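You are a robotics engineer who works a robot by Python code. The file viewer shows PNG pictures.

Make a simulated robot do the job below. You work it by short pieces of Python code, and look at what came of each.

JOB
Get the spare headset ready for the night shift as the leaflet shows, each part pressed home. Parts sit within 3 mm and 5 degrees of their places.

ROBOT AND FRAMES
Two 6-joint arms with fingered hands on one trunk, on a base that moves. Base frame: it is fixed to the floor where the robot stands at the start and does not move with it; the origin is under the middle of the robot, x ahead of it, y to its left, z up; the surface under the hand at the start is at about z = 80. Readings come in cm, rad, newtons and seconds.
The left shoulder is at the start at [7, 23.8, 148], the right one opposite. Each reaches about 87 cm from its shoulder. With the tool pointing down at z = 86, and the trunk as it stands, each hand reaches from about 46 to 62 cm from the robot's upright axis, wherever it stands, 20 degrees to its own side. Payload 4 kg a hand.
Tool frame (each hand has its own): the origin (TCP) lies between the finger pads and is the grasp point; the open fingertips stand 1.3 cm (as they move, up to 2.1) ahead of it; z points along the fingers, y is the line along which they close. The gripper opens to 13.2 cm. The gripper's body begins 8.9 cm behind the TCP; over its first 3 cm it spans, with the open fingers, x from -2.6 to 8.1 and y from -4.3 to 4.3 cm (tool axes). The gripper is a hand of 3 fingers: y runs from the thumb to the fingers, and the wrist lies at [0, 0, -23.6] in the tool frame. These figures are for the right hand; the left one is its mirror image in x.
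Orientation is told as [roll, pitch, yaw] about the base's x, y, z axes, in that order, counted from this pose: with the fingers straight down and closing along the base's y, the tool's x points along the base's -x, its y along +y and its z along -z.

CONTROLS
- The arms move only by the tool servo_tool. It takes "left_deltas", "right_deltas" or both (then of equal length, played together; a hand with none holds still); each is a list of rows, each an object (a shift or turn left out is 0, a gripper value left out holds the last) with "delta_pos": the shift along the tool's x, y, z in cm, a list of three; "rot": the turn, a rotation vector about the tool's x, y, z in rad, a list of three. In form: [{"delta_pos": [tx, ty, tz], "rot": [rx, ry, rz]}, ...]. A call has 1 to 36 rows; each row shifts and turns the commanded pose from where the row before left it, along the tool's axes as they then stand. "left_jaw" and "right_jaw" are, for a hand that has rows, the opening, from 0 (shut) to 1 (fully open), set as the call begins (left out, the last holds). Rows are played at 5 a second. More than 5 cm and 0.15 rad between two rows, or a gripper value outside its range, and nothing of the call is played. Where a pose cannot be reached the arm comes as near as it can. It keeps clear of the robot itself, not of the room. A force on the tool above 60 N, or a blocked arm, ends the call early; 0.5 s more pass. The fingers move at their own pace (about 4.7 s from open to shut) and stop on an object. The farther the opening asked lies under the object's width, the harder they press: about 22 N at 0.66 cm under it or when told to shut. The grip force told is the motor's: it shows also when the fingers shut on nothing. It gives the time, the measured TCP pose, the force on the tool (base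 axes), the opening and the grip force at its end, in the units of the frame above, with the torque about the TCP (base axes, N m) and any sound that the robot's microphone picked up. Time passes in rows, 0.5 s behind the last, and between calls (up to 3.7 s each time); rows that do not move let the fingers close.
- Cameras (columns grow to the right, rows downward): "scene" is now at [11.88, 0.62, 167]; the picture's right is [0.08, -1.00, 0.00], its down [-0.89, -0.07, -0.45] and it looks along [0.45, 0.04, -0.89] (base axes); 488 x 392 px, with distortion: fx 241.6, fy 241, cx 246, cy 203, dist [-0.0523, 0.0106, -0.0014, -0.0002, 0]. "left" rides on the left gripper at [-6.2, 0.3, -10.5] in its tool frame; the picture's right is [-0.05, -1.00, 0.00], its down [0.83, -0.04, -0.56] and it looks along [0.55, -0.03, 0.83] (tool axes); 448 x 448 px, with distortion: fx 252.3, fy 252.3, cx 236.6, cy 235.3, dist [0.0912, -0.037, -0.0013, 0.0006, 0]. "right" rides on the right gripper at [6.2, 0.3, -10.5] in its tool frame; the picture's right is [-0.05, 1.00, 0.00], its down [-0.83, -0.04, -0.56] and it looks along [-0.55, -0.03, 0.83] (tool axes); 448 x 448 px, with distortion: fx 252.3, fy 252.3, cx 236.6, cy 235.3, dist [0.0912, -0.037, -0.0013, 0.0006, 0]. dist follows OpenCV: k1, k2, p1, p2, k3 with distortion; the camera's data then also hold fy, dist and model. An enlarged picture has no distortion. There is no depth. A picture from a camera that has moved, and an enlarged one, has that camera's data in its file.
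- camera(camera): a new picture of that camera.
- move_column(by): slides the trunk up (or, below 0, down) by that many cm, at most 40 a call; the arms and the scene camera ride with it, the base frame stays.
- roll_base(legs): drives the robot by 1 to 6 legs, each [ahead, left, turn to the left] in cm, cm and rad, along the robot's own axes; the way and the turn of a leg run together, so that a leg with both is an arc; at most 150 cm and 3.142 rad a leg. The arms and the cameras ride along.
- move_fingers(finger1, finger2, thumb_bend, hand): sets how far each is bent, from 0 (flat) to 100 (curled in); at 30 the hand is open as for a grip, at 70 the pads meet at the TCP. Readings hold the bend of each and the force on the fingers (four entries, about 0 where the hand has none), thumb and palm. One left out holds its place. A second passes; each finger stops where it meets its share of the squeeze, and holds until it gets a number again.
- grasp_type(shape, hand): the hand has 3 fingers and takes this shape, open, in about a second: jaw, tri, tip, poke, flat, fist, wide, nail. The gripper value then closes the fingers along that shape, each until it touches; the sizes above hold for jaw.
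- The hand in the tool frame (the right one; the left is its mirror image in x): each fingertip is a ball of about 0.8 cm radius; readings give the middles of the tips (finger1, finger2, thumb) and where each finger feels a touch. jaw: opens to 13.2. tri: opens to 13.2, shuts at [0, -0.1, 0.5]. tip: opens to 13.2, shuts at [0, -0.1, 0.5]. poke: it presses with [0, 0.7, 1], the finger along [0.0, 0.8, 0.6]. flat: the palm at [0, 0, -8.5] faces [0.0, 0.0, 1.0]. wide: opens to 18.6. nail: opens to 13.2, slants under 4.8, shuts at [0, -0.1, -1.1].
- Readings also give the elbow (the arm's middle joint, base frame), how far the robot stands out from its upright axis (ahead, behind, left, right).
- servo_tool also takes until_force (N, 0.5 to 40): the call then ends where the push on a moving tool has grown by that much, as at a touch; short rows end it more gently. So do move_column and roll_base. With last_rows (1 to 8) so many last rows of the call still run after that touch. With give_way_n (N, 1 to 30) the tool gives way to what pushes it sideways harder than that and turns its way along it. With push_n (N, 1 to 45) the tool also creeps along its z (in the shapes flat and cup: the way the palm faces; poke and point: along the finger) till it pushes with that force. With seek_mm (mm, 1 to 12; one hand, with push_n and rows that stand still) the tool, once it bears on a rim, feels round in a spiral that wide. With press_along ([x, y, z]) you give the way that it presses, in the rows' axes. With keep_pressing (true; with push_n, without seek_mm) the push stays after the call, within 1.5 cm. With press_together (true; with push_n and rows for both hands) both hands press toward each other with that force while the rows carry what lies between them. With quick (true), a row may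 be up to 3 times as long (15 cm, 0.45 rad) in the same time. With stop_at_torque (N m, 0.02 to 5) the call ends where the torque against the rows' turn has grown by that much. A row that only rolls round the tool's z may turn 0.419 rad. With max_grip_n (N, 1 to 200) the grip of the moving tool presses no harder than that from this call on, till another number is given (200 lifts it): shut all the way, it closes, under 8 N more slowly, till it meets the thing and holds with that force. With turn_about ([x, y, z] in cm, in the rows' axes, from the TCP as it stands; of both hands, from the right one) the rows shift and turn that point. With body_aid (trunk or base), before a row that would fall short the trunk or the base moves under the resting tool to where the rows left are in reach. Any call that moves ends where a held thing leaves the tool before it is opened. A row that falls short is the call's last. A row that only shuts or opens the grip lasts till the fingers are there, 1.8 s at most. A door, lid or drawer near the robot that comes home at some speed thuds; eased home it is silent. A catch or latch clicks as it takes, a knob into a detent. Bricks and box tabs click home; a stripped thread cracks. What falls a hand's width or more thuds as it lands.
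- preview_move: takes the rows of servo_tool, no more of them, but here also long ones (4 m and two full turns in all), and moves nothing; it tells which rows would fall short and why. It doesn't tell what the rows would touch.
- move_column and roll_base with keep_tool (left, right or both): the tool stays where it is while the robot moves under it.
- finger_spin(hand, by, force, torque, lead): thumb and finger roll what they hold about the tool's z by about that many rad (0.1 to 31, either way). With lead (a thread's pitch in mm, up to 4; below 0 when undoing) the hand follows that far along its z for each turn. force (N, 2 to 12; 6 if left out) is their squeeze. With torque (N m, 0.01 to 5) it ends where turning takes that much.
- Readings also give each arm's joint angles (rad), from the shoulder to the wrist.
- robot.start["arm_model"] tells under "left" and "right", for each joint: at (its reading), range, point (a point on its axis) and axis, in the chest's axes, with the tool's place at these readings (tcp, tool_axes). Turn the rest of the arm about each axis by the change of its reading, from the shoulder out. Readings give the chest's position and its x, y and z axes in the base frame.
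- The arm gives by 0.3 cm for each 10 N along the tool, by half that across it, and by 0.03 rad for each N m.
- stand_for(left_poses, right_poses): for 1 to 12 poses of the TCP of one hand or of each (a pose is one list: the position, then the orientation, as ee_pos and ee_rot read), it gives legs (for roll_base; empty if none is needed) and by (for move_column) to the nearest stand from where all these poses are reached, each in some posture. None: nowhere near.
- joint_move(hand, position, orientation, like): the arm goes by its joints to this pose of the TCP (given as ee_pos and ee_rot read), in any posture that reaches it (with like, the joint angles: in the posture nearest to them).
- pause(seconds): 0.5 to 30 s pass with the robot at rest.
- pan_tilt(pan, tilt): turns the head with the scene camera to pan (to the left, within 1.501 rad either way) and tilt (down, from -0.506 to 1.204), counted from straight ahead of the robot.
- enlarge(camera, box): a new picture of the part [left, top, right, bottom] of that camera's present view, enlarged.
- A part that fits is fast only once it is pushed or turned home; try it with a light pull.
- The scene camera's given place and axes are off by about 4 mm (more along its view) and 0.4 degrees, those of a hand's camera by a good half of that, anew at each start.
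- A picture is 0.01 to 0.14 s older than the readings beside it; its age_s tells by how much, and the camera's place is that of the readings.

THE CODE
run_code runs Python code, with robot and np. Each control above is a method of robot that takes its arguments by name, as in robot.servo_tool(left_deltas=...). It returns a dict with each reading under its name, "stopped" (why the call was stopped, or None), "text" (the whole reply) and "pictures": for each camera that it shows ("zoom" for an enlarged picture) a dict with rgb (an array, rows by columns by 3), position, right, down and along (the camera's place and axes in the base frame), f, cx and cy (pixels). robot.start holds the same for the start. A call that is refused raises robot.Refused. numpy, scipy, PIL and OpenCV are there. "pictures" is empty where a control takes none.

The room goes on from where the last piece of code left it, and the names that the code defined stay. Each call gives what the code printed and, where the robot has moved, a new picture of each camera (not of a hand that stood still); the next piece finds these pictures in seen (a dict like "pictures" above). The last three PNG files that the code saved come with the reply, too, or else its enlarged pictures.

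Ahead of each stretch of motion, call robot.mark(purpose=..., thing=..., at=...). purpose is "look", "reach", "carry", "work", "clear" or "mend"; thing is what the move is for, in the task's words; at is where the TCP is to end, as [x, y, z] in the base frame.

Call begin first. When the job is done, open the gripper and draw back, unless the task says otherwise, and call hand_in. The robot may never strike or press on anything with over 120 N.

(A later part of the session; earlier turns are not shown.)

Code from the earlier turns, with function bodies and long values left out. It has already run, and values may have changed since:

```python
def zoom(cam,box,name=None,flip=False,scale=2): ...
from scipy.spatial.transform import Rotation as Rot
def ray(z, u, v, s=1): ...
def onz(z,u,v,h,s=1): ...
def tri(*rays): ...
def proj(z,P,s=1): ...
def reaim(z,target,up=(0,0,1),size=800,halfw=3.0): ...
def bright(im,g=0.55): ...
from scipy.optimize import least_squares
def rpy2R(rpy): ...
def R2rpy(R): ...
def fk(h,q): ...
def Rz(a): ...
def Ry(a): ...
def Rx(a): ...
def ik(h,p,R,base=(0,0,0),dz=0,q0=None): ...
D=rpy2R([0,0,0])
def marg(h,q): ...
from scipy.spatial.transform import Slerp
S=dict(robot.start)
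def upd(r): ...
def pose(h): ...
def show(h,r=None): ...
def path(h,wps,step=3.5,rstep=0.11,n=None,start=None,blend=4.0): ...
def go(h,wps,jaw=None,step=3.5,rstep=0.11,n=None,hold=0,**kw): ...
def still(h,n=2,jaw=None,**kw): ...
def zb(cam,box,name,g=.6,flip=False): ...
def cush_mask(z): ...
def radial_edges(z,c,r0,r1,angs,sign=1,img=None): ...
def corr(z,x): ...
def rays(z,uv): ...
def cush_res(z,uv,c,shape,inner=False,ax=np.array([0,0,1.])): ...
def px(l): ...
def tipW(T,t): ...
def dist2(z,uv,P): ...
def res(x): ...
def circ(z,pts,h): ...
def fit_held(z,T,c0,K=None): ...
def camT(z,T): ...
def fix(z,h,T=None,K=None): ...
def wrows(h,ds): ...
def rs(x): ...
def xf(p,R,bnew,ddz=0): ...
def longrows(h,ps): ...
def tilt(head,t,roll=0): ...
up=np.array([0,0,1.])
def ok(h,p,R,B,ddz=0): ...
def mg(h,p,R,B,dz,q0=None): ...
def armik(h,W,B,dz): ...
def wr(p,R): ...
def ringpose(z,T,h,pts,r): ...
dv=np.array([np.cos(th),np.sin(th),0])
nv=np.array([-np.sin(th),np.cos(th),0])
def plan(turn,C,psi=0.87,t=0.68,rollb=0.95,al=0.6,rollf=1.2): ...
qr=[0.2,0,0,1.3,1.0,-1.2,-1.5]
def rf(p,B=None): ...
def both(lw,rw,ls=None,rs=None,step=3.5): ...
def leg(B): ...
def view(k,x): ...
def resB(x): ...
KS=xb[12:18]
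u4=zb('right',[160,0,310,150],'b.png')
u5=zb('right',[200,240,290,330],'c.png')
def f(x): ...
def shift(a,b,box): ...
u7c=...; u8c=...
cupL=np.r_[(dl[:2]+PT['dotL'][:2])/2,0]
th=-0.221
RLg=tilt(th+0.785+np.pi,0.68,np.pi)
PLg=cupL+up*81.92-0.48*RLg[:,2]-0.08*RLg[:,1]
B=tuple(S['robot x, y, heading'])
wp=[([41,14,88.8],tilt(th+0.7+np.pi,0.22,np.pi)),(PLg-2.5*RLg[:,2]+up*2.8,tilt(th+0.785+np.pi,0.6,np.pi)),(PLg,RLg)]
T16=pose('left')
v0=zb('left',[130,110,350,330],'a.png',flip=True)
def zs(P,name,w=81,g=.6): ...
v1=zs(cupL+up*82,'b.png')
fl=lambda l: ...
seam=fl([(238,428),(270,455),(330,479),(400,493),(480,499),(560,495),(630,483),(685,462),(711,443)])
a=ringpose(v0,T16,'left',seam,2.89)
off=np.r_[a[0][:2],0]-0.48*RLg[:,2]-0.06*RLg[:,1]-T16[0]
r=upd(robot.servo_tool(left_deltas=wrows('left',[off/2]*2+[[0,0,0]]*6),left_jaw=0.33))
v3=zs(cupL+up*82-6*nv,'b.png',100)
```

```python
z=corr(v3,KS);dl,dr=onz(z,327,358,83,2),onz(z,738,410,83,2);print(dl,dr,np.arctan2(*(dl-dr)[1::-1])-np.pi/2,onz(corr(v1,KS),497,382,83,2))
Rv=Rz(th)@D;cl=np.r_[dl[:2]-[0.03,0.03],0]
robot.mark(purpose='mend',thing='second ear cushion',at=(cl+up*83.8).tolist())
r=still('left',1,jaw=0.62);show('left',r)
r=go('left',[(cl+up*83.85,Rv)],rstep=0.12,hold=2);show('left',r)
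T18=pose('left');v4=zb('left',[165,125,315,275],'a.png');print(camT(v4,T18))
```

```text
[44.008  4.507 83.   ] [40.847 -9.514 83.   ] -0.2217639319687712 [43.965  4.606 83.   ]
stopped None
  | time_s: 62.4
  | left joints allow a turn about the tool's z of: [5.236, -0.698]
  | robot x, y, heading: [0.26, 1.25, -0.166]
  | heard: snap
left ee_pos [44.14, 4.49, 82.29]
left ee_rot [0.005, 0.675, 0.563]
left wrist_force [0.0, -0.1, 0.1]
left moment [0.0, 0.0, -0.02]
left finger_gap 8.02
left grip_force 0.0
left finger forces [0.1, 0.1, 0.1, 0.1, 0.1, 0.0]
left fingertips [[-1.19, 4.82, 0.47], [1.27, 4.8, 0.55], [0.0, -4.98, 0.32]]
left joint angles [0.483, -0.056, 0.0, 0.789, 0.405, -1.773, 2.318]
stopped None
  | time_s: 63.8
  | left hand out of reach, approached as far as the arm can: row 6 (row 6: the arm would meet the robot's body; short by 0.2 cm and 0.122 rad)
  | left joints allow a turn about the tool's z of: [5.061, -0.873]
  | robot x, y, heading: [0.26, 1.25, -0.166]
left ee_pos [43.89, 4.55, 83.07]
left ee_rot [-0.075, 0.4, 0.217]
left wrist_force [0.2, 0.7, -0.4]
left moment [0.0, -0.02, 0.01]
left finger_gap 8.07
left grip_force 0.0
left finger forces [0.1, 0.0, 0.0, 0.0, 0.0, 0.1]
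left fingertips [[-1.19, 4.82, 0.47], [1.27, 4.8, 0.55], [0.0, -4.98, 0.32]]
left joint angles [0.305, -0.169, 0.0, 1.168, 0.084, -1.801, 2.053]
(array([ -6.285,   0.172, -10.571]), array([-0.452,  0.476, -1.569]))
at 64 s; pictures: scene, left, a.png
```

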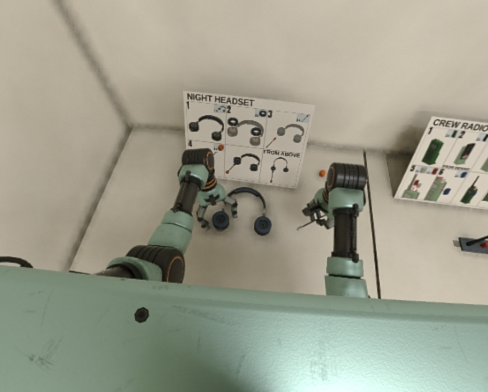

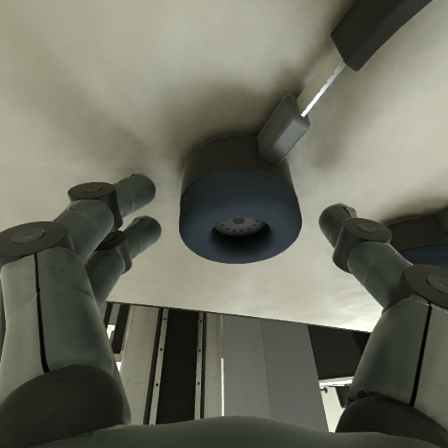

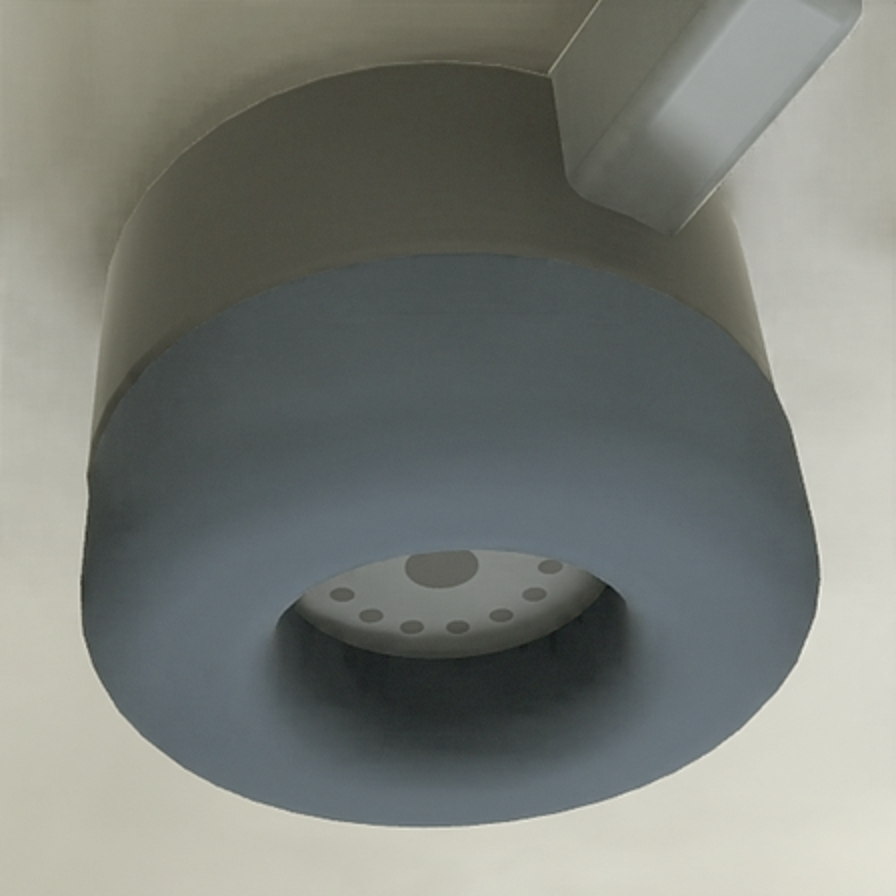

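```python
def plan2(hd,pit,rol,C,rb=1.6,al=0.6,rfo=1.6):
    H=Rz(hd)@Ry(pit)@Rx(-rol);C=np.array(C,float);d=H[:,0]
    Rb=H@Rx(rb)@D;Rf=H@Rx(rfo)@Ry(-(np.pi/2-al))@D@Rz(np.pi)
    return H,(C+0.45*H[:,2],H@D),[(C-12.5*d,Rb),(C-9.2*d,Rb)],[(C-21*d,Rf),(C-16.5*d,Rf)]
a_=np.linspace(0,np.pi,13);band=np.array([[7.6+7.5*np.sin(a),-7.2+7.5*np.cos(a),-1.15] for a in a_])
def leafclear(P):
    s=(P-np.array([65.2,16.5,80]))@dv
    return np.min(np.minimum((P[:,2]-80),(P[:,2]-80)*np.cos(0.95)-s*np.sin(0.95)))
qL=[.3,0,0,1.2,0.4,-1.5,2.0]
for B,hd,pit,rol,C in [((0.3,0,-0.37),0.05,0.15,0.62,[41.5,-11,87.5]),((0.3,0,-0.37),0.1,0.2,0.62,[41,-10,88]),((-1,-7.5,-0.166),0.2,0.15,0.62,[41.5,-10,87.5]),((-3,-3,-0.28),0.1,0.15,0.62,[41.5,-10,87.5])]:
    H,Lh,Rb,Rf=plan2(hd,pit,rol,C);print(B,'leaf',leafclear(C+band@H.T))
    print(' Lg',mg('left',cl+up*84.4,Rv,B,-8),'Lh',mg('left',*Lh,B,-8,qL))
    for x in Rb+Rf: print(' R',mg('right',*x,B,-8,qr))
    print(' F',mg('right',np.array([60.3,-35.1,81.9]),tilt(-0.3,0.6),B,-8))
```

```text
(0.3, 0, -0.37) leaf 5.123205649520401
 Lg (np.float64(0.03781249999999997), array([-0.09, -0.13,  1.77, -0.13, -1.68,  1.69])) Lh (np.float64(-0.0021875000000000366), array([-0.09, -0.17,  1.72,  0.46, -1.51,  2.01]))
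 R (np.float64(-0.0021875000000000366), array([-0.02, -0.17,  1.51,  0.72, -1.94, -1.76]))
 R (np.float64(-0.022187500000000027), array([ 0.08, -0.19,  1.37,  0.71, -1.9 , -1.77]))
 R (np.float64(0.04781249999999998), array([-0.9 , -0.12,  2.02,  1.25, -0.91,  0.9 ]))
 R (np.float64(-0.022187500000000027), array([-0.78, -0.19,  1.96,  1.14, -0.95,  0.97]))
 F (np.float64(0.039999999999999994), array([ 0.59, -0.2 ,  0.61, -0.28, -0.62, -1.4 ]))
(0.3, 0, -0.37) leaf 5.161855599463621
 Lg (np.float64(0.03781249999999997), array([-0.09, -0.13,  1.77, -0.13, -1.68,  1.69])) Lh (np.float64(0.027812499999999962), array([-0.11, -0.14,  1.75,  0.5 , -1.53,  2.09]))
 R (np.float64(-0.28218750000000004), array([-0.  , -0.2 ,  1.5 ,  0.69, -2.01, -1.73]))
 R (np.float64(-0.04218750000000002), array([ 0.1 , -0.21,  1.36,  0.67, -1.97, -1.74]))
 R (np.float64(0.057812499999999975), array([-0.91, -0.11,  2.11,  1.14, -0.99,  1.04]))
 R (np.float64(-0.032187500000000036), array([-0.78, -0.2 ,  2.04,  1.03, -1.04,  1.08]))
 F (np.float64(0.039999999999999994), array([ 0.59, -0.2 ,  0.61, -0.28, -0.62, -1.4 ]))
(-1, -7.5, -0.166) leaf 5.123205649520401
 Lg (np.float64(0.027812499999999962), array([ 0.01, -0.14,  1.66, -0.14, -1.67,  1.5 ])) Lh (np.float64(0.007812499999999972), array([-0.06, -0.16,  1.7 ,  0.47, -1.54,  1.98]))
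 R (np.float64(-0.012187500000000018), array([-0.06, -0.18,  1.55,  0.73, -1.9 , -1.73]))
 R (np.float64(-0.022187500000000027), array([ 0.04, -0.19,  1.42,  0.72, -1.87, -1.73]))
 R (np.float64(-0.032187500000000036), array([-0.94, -0.2 ,  2.02,  1.24, -0.89,  0.85]))
 R (np.float64(-0.08218750000000002), array([-0.82, -0.25,  1.96,  1.13, -0.91,  0.93]))
 F (np.float64(0.027187499999999976), array([ 0.38, -0.16,  0.96, -0.34, -0.77, -1.24]))
(-3, -3, -0.28) leaf 5.123205649520401
 Lg (np.float64(0.057812499999999975), array([ 0.03, -0.11,  1.64, -0.11, -1.67,  1.62])) Lh (np.float64(0.04781249999999998), array([ 0.  , -0.12,  1.63,  0.5 , -1.52,  2.  ]))
 R (np.float64(-0.022187500000000027), array([ 0.02, -0.19,  1.45,  0.72, -1.89, -1.73]))
 R (np.float64(-0.032187500000000036), array([ 0.13, -0.2 ,  1.3 ,  0.71, -1.85, -1.74]))
 R (np.float64(-0.052187500000000026), array([-0.87, -0.22,  2.  ,  1.17, -0.92,  0.92]))
 R (np.float64(-0.10218750000000004), array([-0.74, -0.27,  1.94,  1.07, -0.94,  0.98]))
 F (np.float64(0.015), array([ 0.65, -0.18,  0.51, -0.34, -0.59, -1.26]))
at 64 s; pictures: none, as the robot has not moved
```

```python
for B,hd,pit,rol,C,rb,rfo in [((0.3,0,-0.36),0.15,0.1,0.75,[41.5,-11,87.5],1.85,1.9),((0.3,0,-0.36),0.1,0.05,0.75,[41.5,-11,87.5],1.85,1.9),((0,-2,-0.31),0.15,0.05,0.75,[41.5,-10.5,87.5],1.85,1.9),((0,-2,-0.31),0.15,0.0,0.7,[41.5,-10,87.5],1.85,1.9)]:
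    H,Lh,Rb,Rf=plan2(hd,pit,rol,C,rb,0.6,rfo);print(B,'leaf',leafclear(C+band@H.T))
    print(' Lg',mg('left',cl+up*84.4,Rv,B,-8),'Lh',mg('left',*Lh,B,-8,qL))
    for x in Rb+Rf: print(' R',mg('right',*x,B,-8,qr),wr(*x))
    print(' F',mg('right',np.array([60.3,-35.1,81.9]),tilt(-0.2,0.6),B,-8))
    Rs=[(rf([44,-20,89],B),Rz(B[2]-1)@D)]+Rb+[(Rb[0][0]-[3,8,0],Rb[0][1])]+Rf
    Ls=[Lh]*len(Rs)
    print(robot.preview_move(left_deltas=longrows('left',[(np.array([44,12,88]),pose('left')[1])]+[xf(p,R,B) for p,R in Ls]),right_deltas=longrows('right',[pose('right')]+[xf(p,R,B) for p,R in Rs]))['text'].split('left fingertips')[0])
```

```text
(0.3, 0, -0.36) leaf 5.680093418610099
 Lg (np.float64(0.027812499999999962), array([-0.09, -0.14,  1.76, -0.14, -1.67,  1.68])) Lh (np.float64(0.01781249999999998), array([-0.19, -0.15,  1.76,  0.57, -1.32,  2.  ]))
 R (np.float64(0.01666666666666668), array([ 0.06, -0.1 ,  1.33,  0.87, -1.95, -1.89])) [ 33.402 -33.495  99.399]
 R (np.float64(0.030000000000000027), array([ 0.16, -0.12,  1.19,  0.84, -1.91, -1.9 ])) [ 36.649 -33.005  99.07 ]
 R (np.float64(0.2478125), array([-0.77,  0.08,  1.85,  1.56, -0.98,  0.88])) [  4.032 -28.964  96.957]
 R (np.float64(0.15781249999999997), array([-0.66, -0.01,  1.8 ,  1.45, -1.01,  0.96])) [  8.459 -28.295  96.508]
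 F (np.float64(0.052500000000000005), array([ 0.57, -0.17,  0.66, -0.14, -0.64, -1.6 ]))
right hand would fall short: row 6, 7 (row 6: joint 6 at its end (1 is at the shoulder); short by 5.1 cm and 1.815 rad; another posture of the arm reaches the last pose; with body_aid the robot looks for a place from which the rows are in reach)

(0.3, 0, -0.36) leaf 6.075531631259068
 Lg (np.float64(0.027812499999999962), array([-0.09, -0.14,  1.76, -0.14, -1.67,  1.68])) Lh (np.float64(0.01781249999999998), array([-0.19, -0.15,  1.77,  0.57, -1.32,  1.93]))
 R (np.float64(0.040000000000000036), array([ 0.01, -0.09,  1.37,  0.9 , -1.88, -1.91])) [ 31.71  -33.12   98.816]
 R (np.float64(0.04781249999999998), array([ 0.11, -0.12,  1.24,  0.87, -1.85, -1.92])) [ 34.989 -32.791  98.651]
 R (np.float64(0.18781249999999997), array([-0.78,  0.02,  1.77,  1.65, -0.96,  0.73])) [  2.76  -27.111  94.96 ]
 R (np.float64(0.12781249999999997), array([-0.68, -0.04,  1.74,  1.53, -0.97,  0.81])) [  7.232 -26.662  94.735]
 F (np.float64(0.052500000000000005), array([ 0.57, -0.17,  0.66, -0.14, -0.64, -1.6 ]))
right hand would fall short: row 6, 7 (row 6: joint 6 at its end (1 is at the shoulder); short by 5.4 cm and 1.833 rad; another posture of the arm reaches the last pose; with body_aid the robot looks for a place from which the rows are in reach)

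(0, -2, -0.31) leaf 6.075531631259068
 Lg (np.float64(0.027812499999999962), array([-0.07, -0.14,  1.74, -0.14, -1.67,  1.64])) Lh (np.float64(0.027812499999999962), array([-0.2 , -0.14,  1.78,  0.58, -1.32,  1.93]))
 R (np.float64(0.040000000000000036), array([-0.  , -0.1 ,  1.38,  0.89, -1.88, -1.91])) [ 32.828 -33.082  98.816]
 R (np.float64(0.03781249999999997), array([ 0.1 , -0.13,  1.25,  0.86, -1.85, -1.92])) [ 36.087 -32.589  98.651]
 R (np.float64(0.17781249999999998), array([-0.79,  0.01,  1.77,  1.64, -0.97,  0.72])) [  3.613 -28.527  94.96 ]
 R (np.float64(0.10781249999999998), array([-0.68, -0.06,  1.74,  1.53, -0.98,  0.81])) [  8.057 -27.856  94.735]
 F (np.float64(0.06109375), array([ 0.5 , -0.16,  0.77, -0.16, -0.68, -1.55]))
right hand would fall short: row 6, 7 (row 6: joint 6 at its end (1 is at the shoulder); short by 5.2 cm and 1.85 rad; another posture of the arm reaches the last pose; with body_aid the robot looks for a place from which the rows are in reach)

(0, -2, -0.31) leaf 6.427166178451529
 Lg (np.float64(0.027812499999999962), array([-0.07, -0.14,  1.74, -0.14, -1.67,  1.64])) Lh (np.float64(-0.0021875000000000366), array([-0.22, -0.17,  1.82,  0.48, -1.33,  1.91]))
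 R (np.float64(0.04999999999999997), array([ 0.  , -0.09,  1.32,  0.94, -1.85, -1.99])) [ 32.359 -33.167  97.14 ]
 R (np.float64(0.04781249999999998), array([ 0.1 , -0.12,  1.2 ,  0.92, -1.82, -1.99])) [ 35.622 -32.674  97.14 ]
 R (np.float64(0.17781249999999998), array([-0.74,  0.01,  1.66,  1.75, -1.02,  0.62])) [  3.333 -28.329  92.329]
 R (np.float64(0.11781249999999997), array([-0.65, -0.05,  1.63,  1.64, -1.01,  0.7 ])) [  7.782 -27.657  92.329]
 F (np.float64(0.06109375), array([ 0.5 , -0.16,  0.77, -0.16, -0.68, -1.55]))
right hand would fall short: row 6, 7 (row 6: joint 6 at its end (1 is at the shoulder); short by 5.3 cm and 1.885 rad; another posture of the arm reaches the last pose; with body_aid the robot looks for a place from which the rows are in reach)
at 64 s; pictures: scene
```

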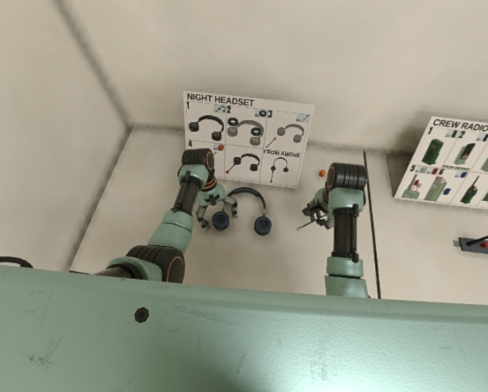

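```python
B5=(0,-2,-0.32)
robot.mark(purpose='mend',thing='second ear cushion',at=(cl+up*83.85).tolist())
r=upd(robot.roll_base(legs=[leg(B5)],keep_tool='left'));show('left',r)
wp=[(cl+up*83.85,Rv)]
t=robot.preview_move(left_deltas=path('left',wp))['text'];print(t)
assert t.startswith('every') and r['stopped'] is None
r=go('left',wp,rstep=0.12,hold=2,jaw=0.54);show('left',r)
T18=pose('left');v4=zb('left',[165,125,315,275],'a.png');print(camT(v4,T18))
```

```text
stopped None
  | time_s: 65.8
  | robot x, y, heading: [-0.38, -2.11, -0.322]
left ee_pos [43.96, 4.62, 83.08]
left ee_rot [-0.075, 0.4, 0.214]
left wrist_force [-0.3, 0.1, -0.6]
left moment [0.02, 0.02, -0.01]
left finger_gap 8.07
left grip_force 0.0
left finger forces [0.1, 0.0, 0.1, 0.0, 0.0, 0.0]
left fingertips [[-1.19, 4.82, 0.47], [1.27, 4.8, 0.55], [0.0, -4.98, 0.32]]
left joint angles [0.166, 0.068, 0.0, 1.37, 0.337, -1.84, 2.138]
every row is in reach
left fingertips at the last pose, as now bent (base frame): [[46.2, 8.9, 83.3], [43.8, 9.4, 83.3], [42.9, -0.4, 83.4]]
stopped None
  | time_s: 67.7
  | left joints allow a turn about the tool's z of: [4.538, -1.222]
  | robot x, y, heading: [-0.38, -2.11, -0.322]
left ee_pos [43.99, 4.52, 83.81]
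left ee_rot [0.001, -0.001, -0.222]
left wrist_force [-0.3, 0.5, 0.1]
left moment [0.02, -0.01, 0.0]
left finger_gap 7.01
left grip_force 0.1
left finger forces [0.0, 0.0, 0.1, 0.1, 0.0, 0.0]
left fingertips [[-1.1, 4.32, 0.48], [1.2, 4.25, 0.59], [0.04, -4.4, 0.36]]
left joint angles [-0.061, -0.115, 0.0, 1.71, -0.117, -1.648, 1.653]
(array([ -6.139,   0.246, -10.504]), array([-0.454,  0.476, -1.571]))
at 68 s; pictures: scene, right, left, a.png
```

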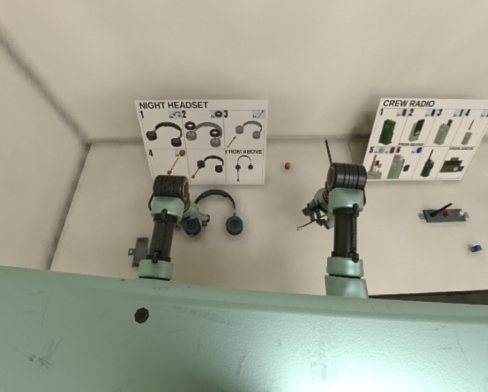

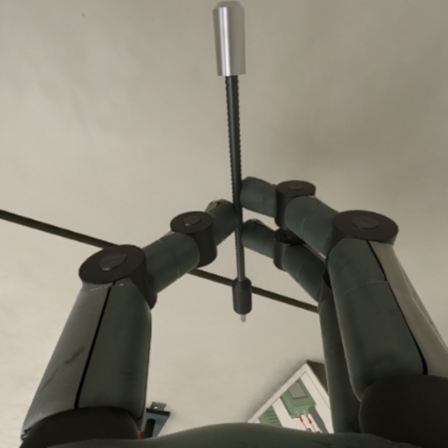

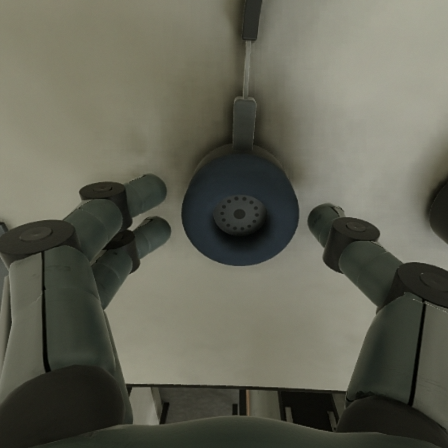

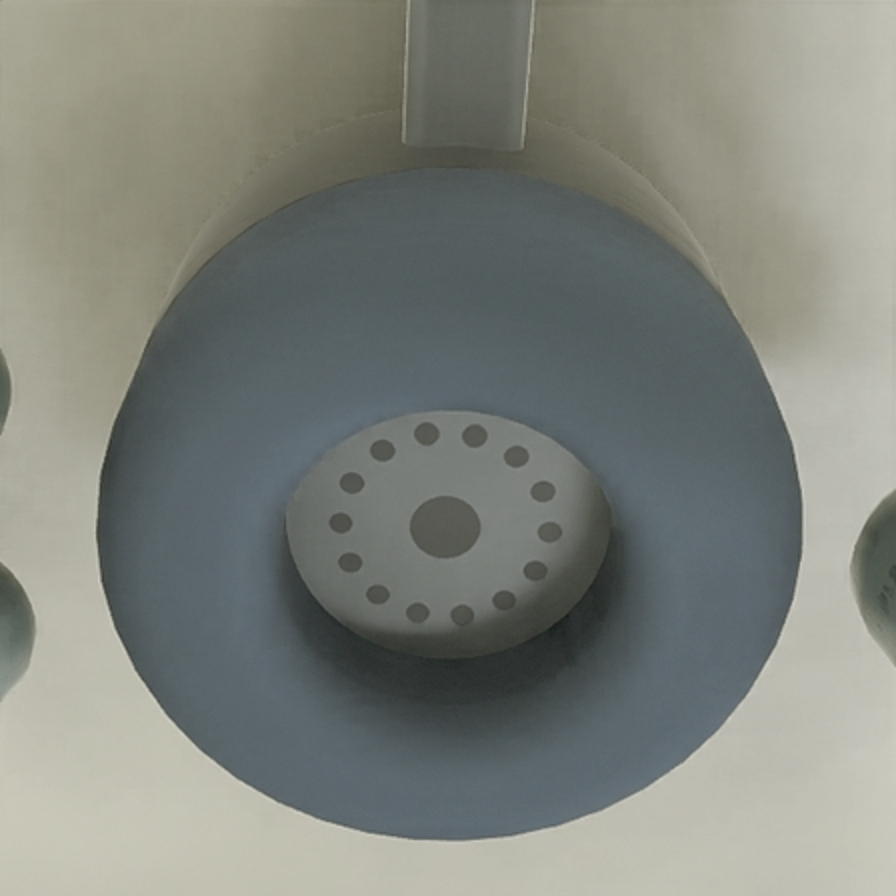

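```python
r=upd(robot.servo_tool(left_deltas=[{'delta_pos':[0.03,-0.1,0.02]}]*2+[{'delta_pos':[0,0,0]}]*3,left_jaw=0.33));print(r['stopped'],[l for l in r['text'].split('\n') if 'heard' in l],S['left_grip_force'])
r=upd(robot.servo_tool(left_deltas=wrows('left',[[0,0,-0.13]]*6),until_force=12));show('left',r)
r=upd(robot.servo_tool(left_deltas=wrows('left',[[0,0,0.35]]*2+[[0,0,0]]*3)));show('left',r);print(S.get('left_mean force'))
v5=zb('left',[165,125,315,275],'a.png')
```

```text
None [] 20.2
stopped stopped in row 6 (left hand): the force on the tool changed by as much as was asked; the commanded pose now lies on the row's line, as far along as the tool got
  | time_s: 70.8
  | left joints allow a turn about the tool's z of: [4.538, -1.222]
  | robot x, y, heading: [-0.38, -2.11, -0.322]
  | stopped in row 6 (left hand): the force on the tool changed by as much as was asked; the commanded pose now lies on the row's line, as far along as the tool got
left ee_pos [43.91, 4.32, 83.66]
left ee_rot [0.001, -0.001, -0.222]
left wrist_force [-0.3, -0.5, 2.5]
left moment [0.07, 0.01, -0.03]
left finger_gap 4.94
left grip_force 19.5
left finger forces [9.8, 8.9, 0.0, 0.1, 18.8, 0.1]
left fingertips [[-1.24, 3.26, 0.6], [1.21, 3.2, 0.5], [0.01, -3.18, 0.31]]
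left joint angles [-0.059, -0.124, 0.0, 1.707, -0.126, -1.644, 1.653]
stopped None
  | time_s: 72.0
  | left joints allow a turn about the tool's z of: [4.538, -1.222]
  | robot x, y, heading: [-0.38, -2.11, -0.322]
left ee_pos [43.89, 4.25, 84.48]
left ee_rot [0.003, 0.001, -0.221]
left wrist_force [0.1, -0.6, -1.3]
left moment [0.11, 0.01, -0.02]
left finger_gap 4.94
left grip_force 19.3
left finger forces [9.7, 8.9, 0.0, 0.0, 17.9, 0.0]
left fingertips [[-1.24, 3.26, 0.6], [1.21, 3.2, 0.5], [0.01, -3.18, 0.31]]
left joint angles [-0.063, -0.127, 0.0, 1.73, -0.131, -1.667, 1.649]
[-0.12, 0.0, -1.13]
at 72 s; pictures: scene, left, a.png
```

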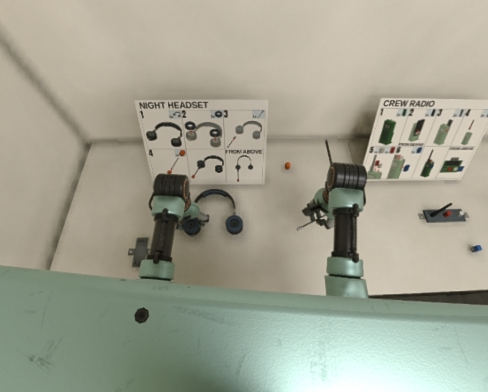

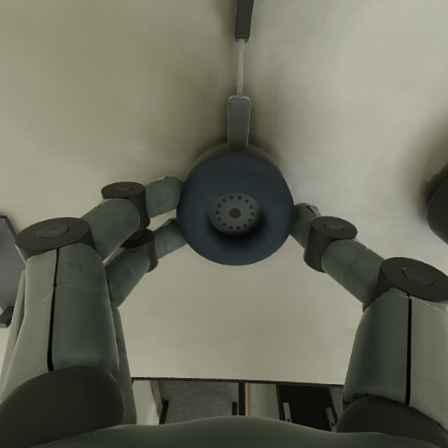

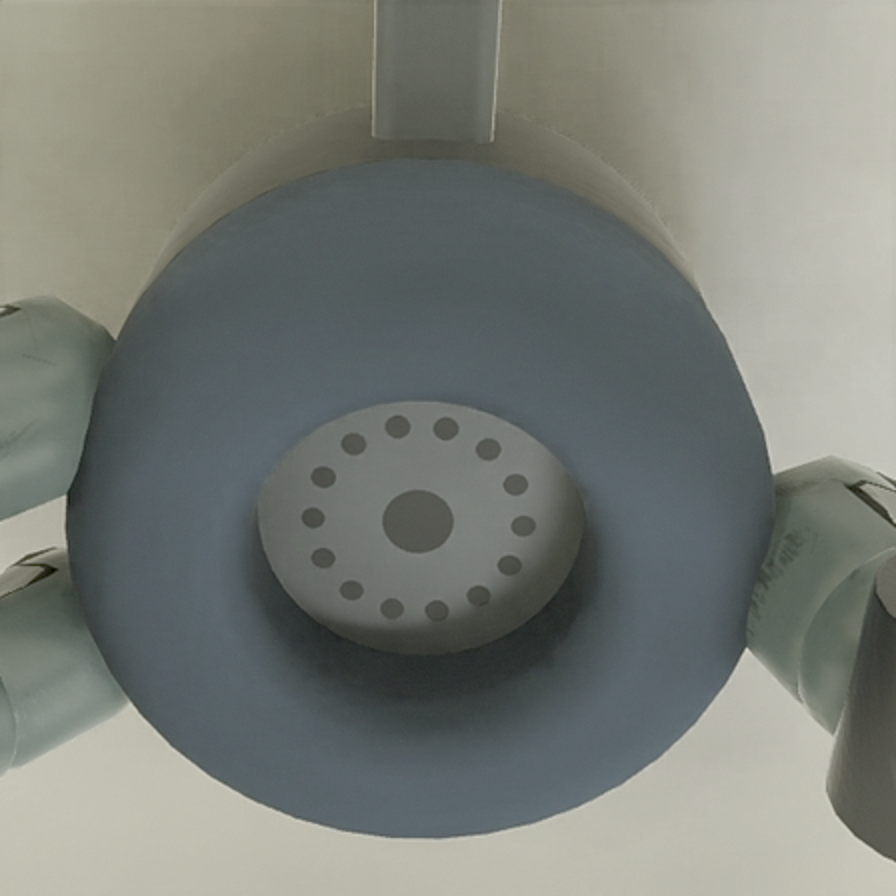

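```python
robot.mark(purpose='reach',thing='headset (cup with the jack)',at=[43.9,4.3,81.58])
r=upd(robot.servo_tool(left_deltas=wrows('left',[[0,0,-0.35]]*2)))
r=still('left',1,jaw=0.53);print([l for l in r['text'].split('\n') if 'heard' in l],S['left_finger_gap'])
r=upd(robot.servo_tool(left_deltas=wrows('left',[[0,0,-0.5],[0,0,-0.7],[0,0,-0.6],[0,0,-0.36]])));show('left',r)
if r['stopped'] is None and max(S['left_finger forces'])<3:
    r=still('left',3,jaw=0.325);show('left',r);print(S['left_touch'])
T19=pose('left');v6=zb('left',[150,125,325,300],'a.png');v7=zs(cupL+up*82-6*nv,'b.png',100);print(camT(v6,T19))
v6b=zoom('left',[170,0,320,150])
```

```text
[] 6.87
stopped None
  | time_s: 75.0
  | left joints allow a turn about the tool's z of: [4.538, -1.222]
  | robot x, y, heading: [-0.38, -2.11, -0.322]
left ee_pos [43.92, 4.25, 81.48]
left ee_rot [0.001, 0.001, -0.221]
left wrist_force [0.1, -1.0, 0.8]
left moment [0.02, 0.0, 0.0]
left finger_gap 6.91
left grip_force 0.1
left finger forces [0.1, 0.1, 0.0, 0.0, 0.1, 0.0]
left fingertips [[-1.17, 4.25, 0.52], [1.3, 4.29, 0.53], [-0.01, -4.45, 0.38]]
left joint angles [-0.058, -0.115, 0.0, 1.632, -0.117, -1.574, 1.663]
stopped None
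  | time_s: 76.4
  | left joints allow a turn about the tool's z of: [4.538, -1.222]
  | robot x, y, heading: [-0.38, -2.11, -0.322]
left ee_pos [43.89, 4.28, 81.45]
left ee_rot [0.001, 0.001, -0.222]
left wrist_force [-1.0, -0.5, -0.1]
left moment [0.04, 0.01, 0.01]
left finger_gap 5.07
left grip_force 22.1
left finger forces [10.6, 10.7, 0.2, 0.1, 20.7, 0.1]
left fingertips [[-1.15, 3.4, 0.53], [1.23, 3.38, 0.48], [0.03, -3.37, 0.26]]
left joint angles [-0.058, -0.117, 0.0, 1.632, -0.119, -1.574, 1.663]
[[-0.87, 2.91, 0.46], [0.89, 2.85, 0.44], [-0.04, -2.77, 0.39]]
(array([ -6.231,   0.107, -10.556]), array([-0.452,  0.476, -1.57 ]))
at 76 s; pictures: scene, left, a.png, b.png
```

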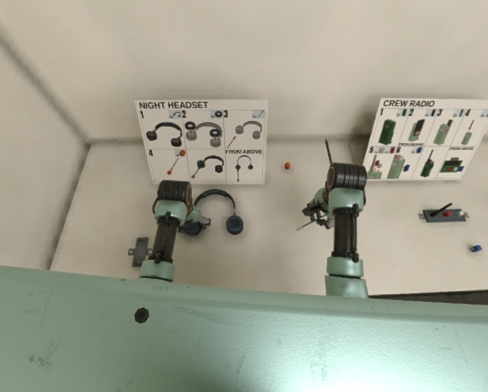

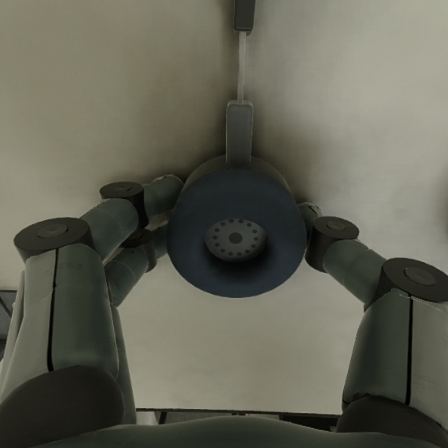

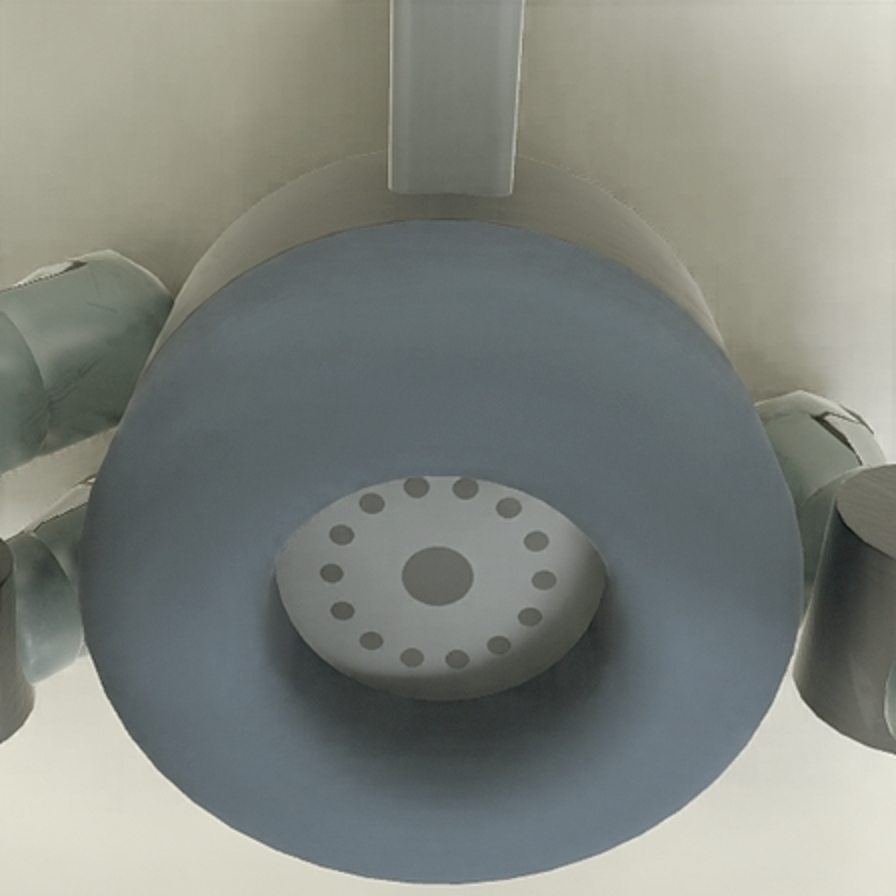

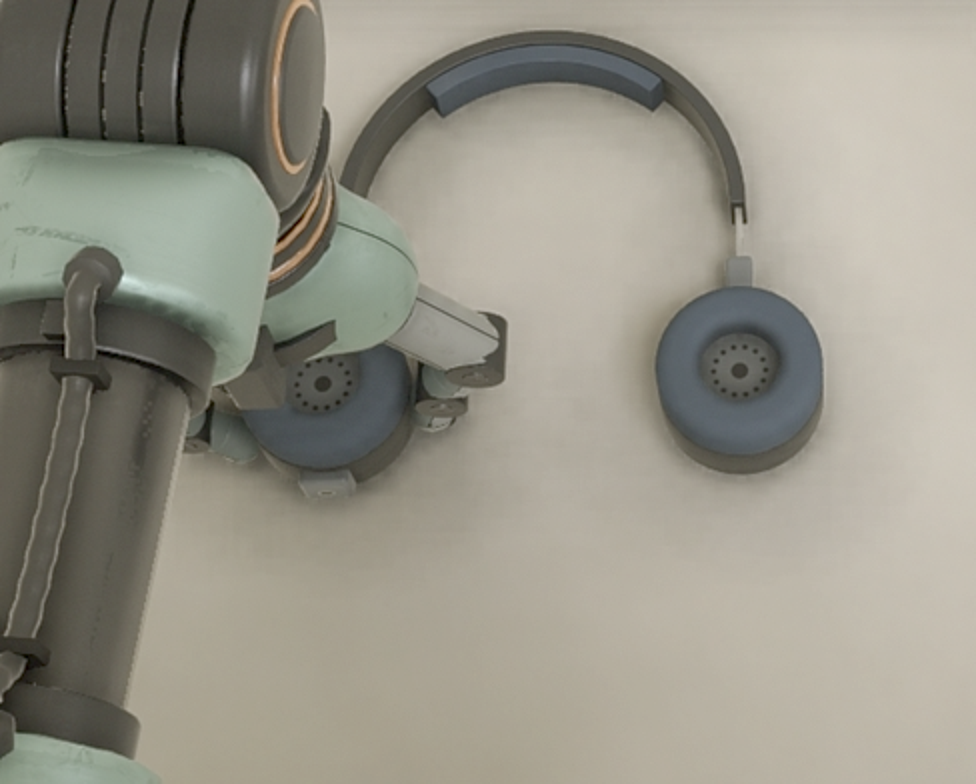

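```python
I=(np.zeros(3),np.eye(3))
def onplane(z,u,v,p,n):
    o,d=ray(z,u,v,2);return o+d*((p-o)@n)/(d@n)
ez=np.array([0,0,1.])
ref=[onplane(fix(z,'right',I),u,v,ez*0.358,ez) for z,(u,v) in [(u5,(437,772)),(u5,(429,640)),(u5,(414,407)),(u4,(411,426)),(u4,(390,72))]]
now=[(u8c,(443,803)),(u8c,(435,672)),(u8c,(422,439)),(u7c,(422,433)),(u7c,(403,67))]
def fb(x):
    M=Rot.from_rotvec([0,x[3],x[4]]).as_matrix();o=[]
    for p,(z,uv) in zip(ref,now):
        a,d=ray(fix(z,'right',I),*uv,2);o.append(np.cross(M@p+x[:3]-a,d))
    return np.concatenate(o)
s=least_squares(fb,np.zeros(5));M=Rot.from_rotvec([0,*s.x[3:]]).as_matrix();BP=[M@p+s.x[:3] for p in ref];print(np.array(BP),np.std(s.fun))
dots6=[(331,573),(341,535),(372,503),(416,487),(466,489),(509,508),(537,541),(544,580),(531,617),(500,645),(457,659),(412,657),(371,640),(342,610)]
dotT=ringpose(v6,T19,'left',dots6,0.91)[1];print('dot in tool',dotT,T19[1].T@(onz(fix(v6,'left',T19),437.5,576,82.95,2)-T19[0]))
Hh,Lh,Rb,Rf=plan2(0.15,0.05,0.75,[41.5,-10.8,87.5],1.85,0.6,1.9)
jackT=np.array([3.3,0.07,0.3]);J=Lh[0]+Lh[1]@jackT
RB=Rb[0][1];pre=J-2.0*Hh[:,0]-RB@BP[0]
pl,Rl=pose('left');pr,Rr_=pose('right')
mid=lambda a,b,s:Slerp([0,1],Rot.from_matrix([a,b]))(s).as_matrix()
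lw=[(pl+(Lh[0]-pl)*0.15+up*1.6,mid(Rl,Lh[1],0.17)),(Lh[0],Lh[1])]
rw=[((pr+pre)/2+[-1.5,-0.5,-1.5],mid(Rr_,RB,0.5)),(pre,RB)]
a,b=both(lw,rw);print(len(a))
def play(h,rows):
    p,R=pose(h);o=[]
    for r in rows:
        p=p+R@r['delta_pos'];R=R@Rot.from_rotvec(r.get('rot',[0,0,0])).as_matrix();o.append((p,R))
    return o
cl_=[]
for (p,R),(q,Q) in zip(play('left',a),play('right',b)):
    cups=[p+R@[0,0,0],p+R@[0,-14.4,0]];pts_=[q+Q@np.array(x) for x in [BP[0],[0,0,0],[0,5,-4],[0,-5,-4],[0,0,-10],[0,0,-16],[0,0,-23]]]
    cl_.append([min(np.linalg.norm(c-x) for c in cups) for x in pts_])
print(np.min(cl_,0))
t=robot.preview_move(left_deltas=a,right_deltas=b)['text'];print(t)
assert t.startswith('every') and np.min(cl_)>5
robot.mark(purpose='carry',thing='microphone boom (headset held up to meet it)',at=pre.tolist())
Z=[{'delta_pos':[0,0,0]}]
r=upd(robot.servo_tool(left_deltas=a+Z*3,right_deltas=b+Z*3));show('left',r);show('right');print(S['left_mean force'],S['right_mean force'])
T20=pose('left');U2=pose('right')
g0=zb('right',[180,255,310,385],'a.png',flip=True);g1=zb('left',[165,190,315,390],'b.png');g2=zs(J,'c.png')
```

```text
[[-7.69   0.041  0.13 ]
 [-6.4    0.04   0.122]
 [-4.372  0.033  0.109]
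 [ 5.786  0.014  0.047]
 [ 7.436  0.017  0.037]] 0.002096807772948419
dot in tool [ 0.027  0.042 -1.395] [-0.052  0.049 -1.5  ]
21
[ 5.309 12.995 11.903 14.646 14.179 13.88  16.55 ]
every row is in reach
left fingertips at the last pose, as now bent (base frame): [[42.2, -8.2, 85.2], [39.8, -8.6, 85.4], [41.9, -13.0, 90.0]]
right fingertips at the last pose, as now bent (base frame): [[27.2, -12.2, 88.8], [29.6, -11.8, 88.8], [28.5, -12.8, 87.5]]
stopped None
  | time_s: 81.3
  | left joints allow a turn about the tool's z of: [4.887, -1.047]
  | right joints allow a turn about the tool's z of: [4.887, -1.047]
  | robot x, y, heading: [-0.38, -2.11, -0.322]
left ee_pos [41.4, -10.39, 87.97]
left ee_rot [-0.751, 0.048, 0.146]
left wrist_force [-0.3, -0.2, -0.2]
left moment [0.09, 0.04, 0.01]
left finger_gap 5.06
left grip_force 22.2
left finger forces [10.8, 11.0, 0.0, 0.0, 20.2, 0.0]
left fingertips [[-1.15, 3.4, 0.53], [1.23, 3.38, 0.48], [0.03, -3.37, 0.26]]
left joint angles [-0.19, -0.131, 0.0, 1.761, 0.585, -1.307, 1.932]
right ee_pos [28.5, -12.48, 88.32]
right ee_rot [1.101, 0.053, 0.15]
right wrist_force [-0.3, -0.7, 0.0]
right moment [0.0, 0.01, 0.0]
right finger_gap 0.15
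right grip_force 22.1
right finger forces [9.5, 9.4, 0.0, 0.0, 18.9, 0.0]
right fingertips [[1.17, 0.78, 0.44], [-1.15, 0.84, 0.36], [0.03, -0.79, 0.27]]
right joint angles [0.003, -0.11, 0.0, 1.374, 0.876, -1.888, -1.918]
[-0.03, -0.32, -1.13] [-0.18, -0.33, 0.01]
at 81 s; pictures: scene, right, left, a.png, b.png, c.png
```

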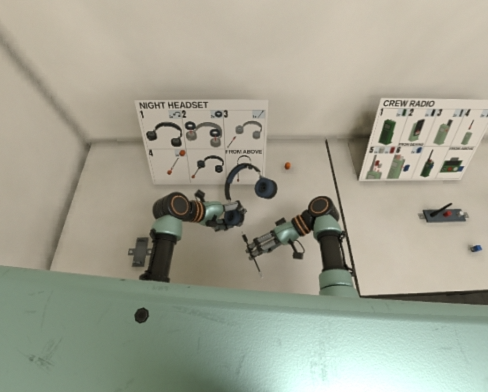

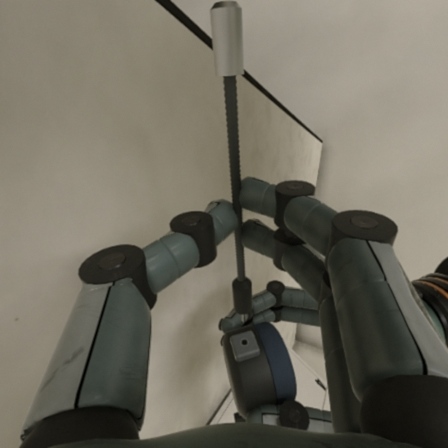

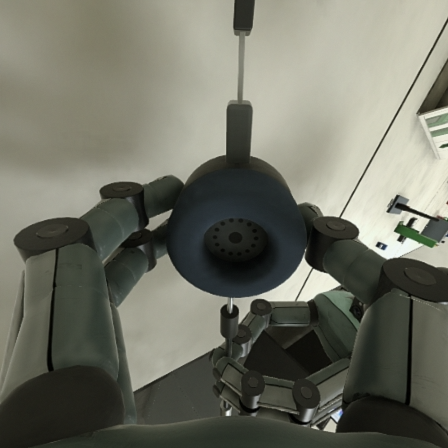

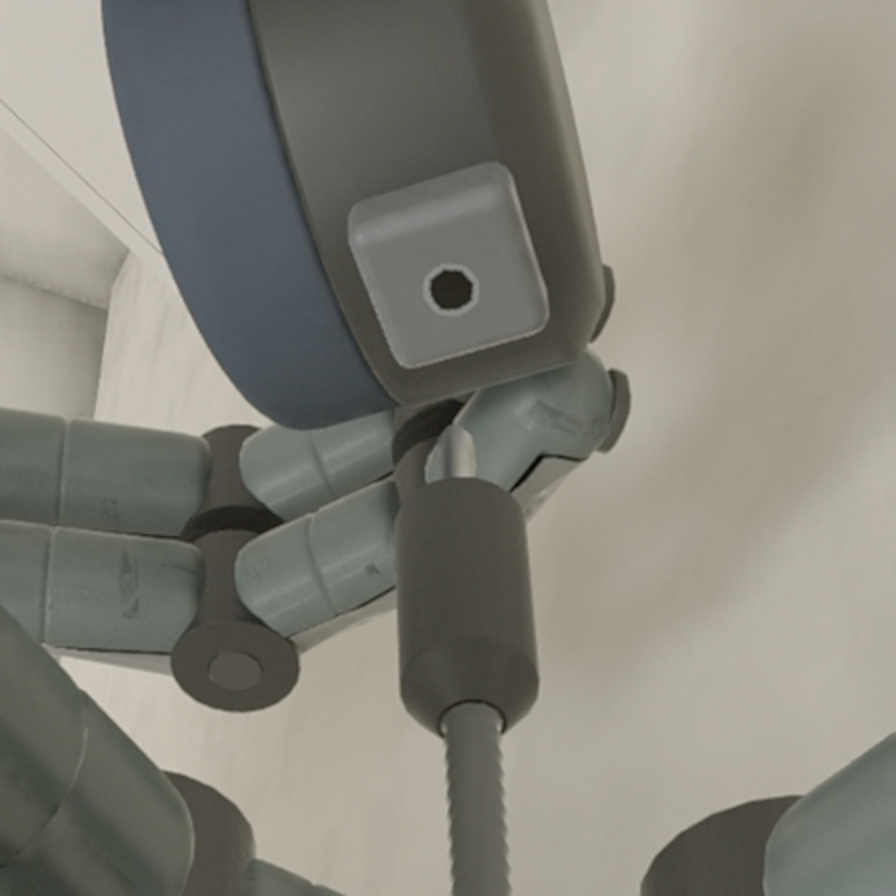

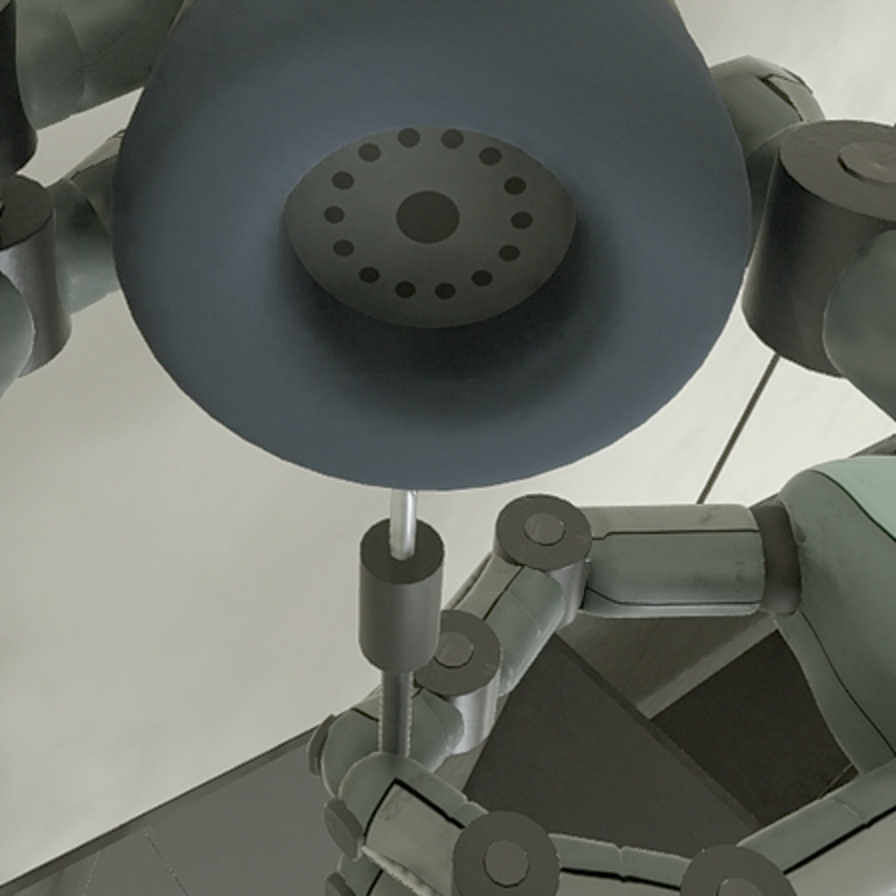

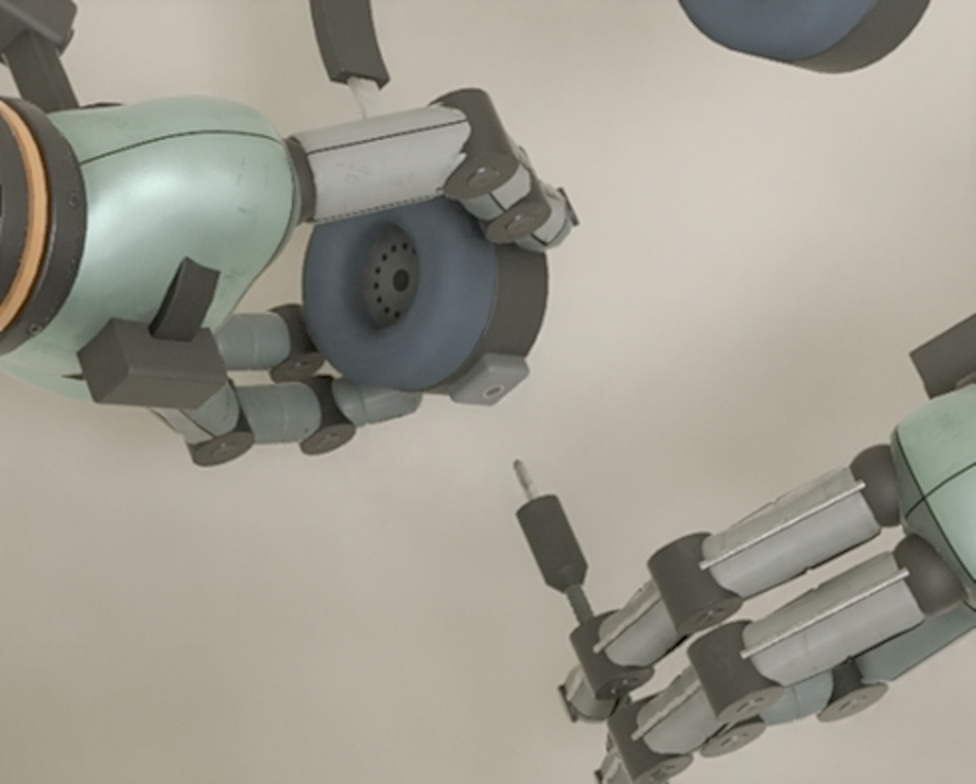

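```python
R_,L_,S_=fix(g0,'right',U2),fix(g1,'left',T20),corr(g2,KS)
Jt=tri(ray(R_,895-451,895-290,2),ray(S_,493,390.5,2));Pt=tri(ray(R_,895-455.5,895-429,2),ray(S_,518,461,2));Ft=tri(ray(R_,895-461,895-523,2),ray(S_,535,504,2))
print(Jt,Pt,Ft)
Q=U2[1];print('jack-pin in right tool',Q.T@(Jt[0]-Pt[0]),'pin',Q.T@(Pt[0]-U2[0]),'face',Q.T@(Ft[0]-U2[0]))
# left cam: in left tool frame
LI=fix(g1,'left',I)
print('dot',onplane(LI,427.5,217,ez*-1.45,ez),'face',onplane(LI,402,550,ez*0.3,ez),'rod',onplane(LI,396,740,ez*0.3,ez))
g3=zb('left',[170,0,320,170],'a.png');g4=zb('right',[205,270,290,355],'b.png',flip=True);g5=zs((Jt[0]+Pt[0])/2,'c.png',40)
print('boom dir in left tool',T20[1].T@Q@(BP[0]-BP[3])/np.linalg.norm(BP[0]-BP[3]))
print('jack in left tool',T20[1].T@(Jt[0]-T20[0]),'face3',tri(ray(R_,895-461,895-523,2),ray(L_,402,550,2)))
```

```text
(array([ 38.267, -10.959,  87.723]), [0.017, 0.017]) (array([ 36.202, -11.147,  87.807]), [0.006, 0.006]) (array([ 34.945, -11.292,  87.847]), [0.001, 0.001])
jack-pin in right tool [-2.071 -0.032 -0.121] pin [-7.831 -0.012  0.194] face [-6.566 -0.016  0.246]
dot [-0.038  0.052 -1.45 ] face [6.901 0.107 0.3  ] rod [11.613  0.046  0.3  ]
boom dir in left tool [-1.     0.012 -0.003]
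jack in left tool [3.167 0.195 0.365] face3 (array([ 34.63 , -11.548,  88.007]), [0.051, 0.051])
at 81 s; pictures: a.png, b.png, c.png
```

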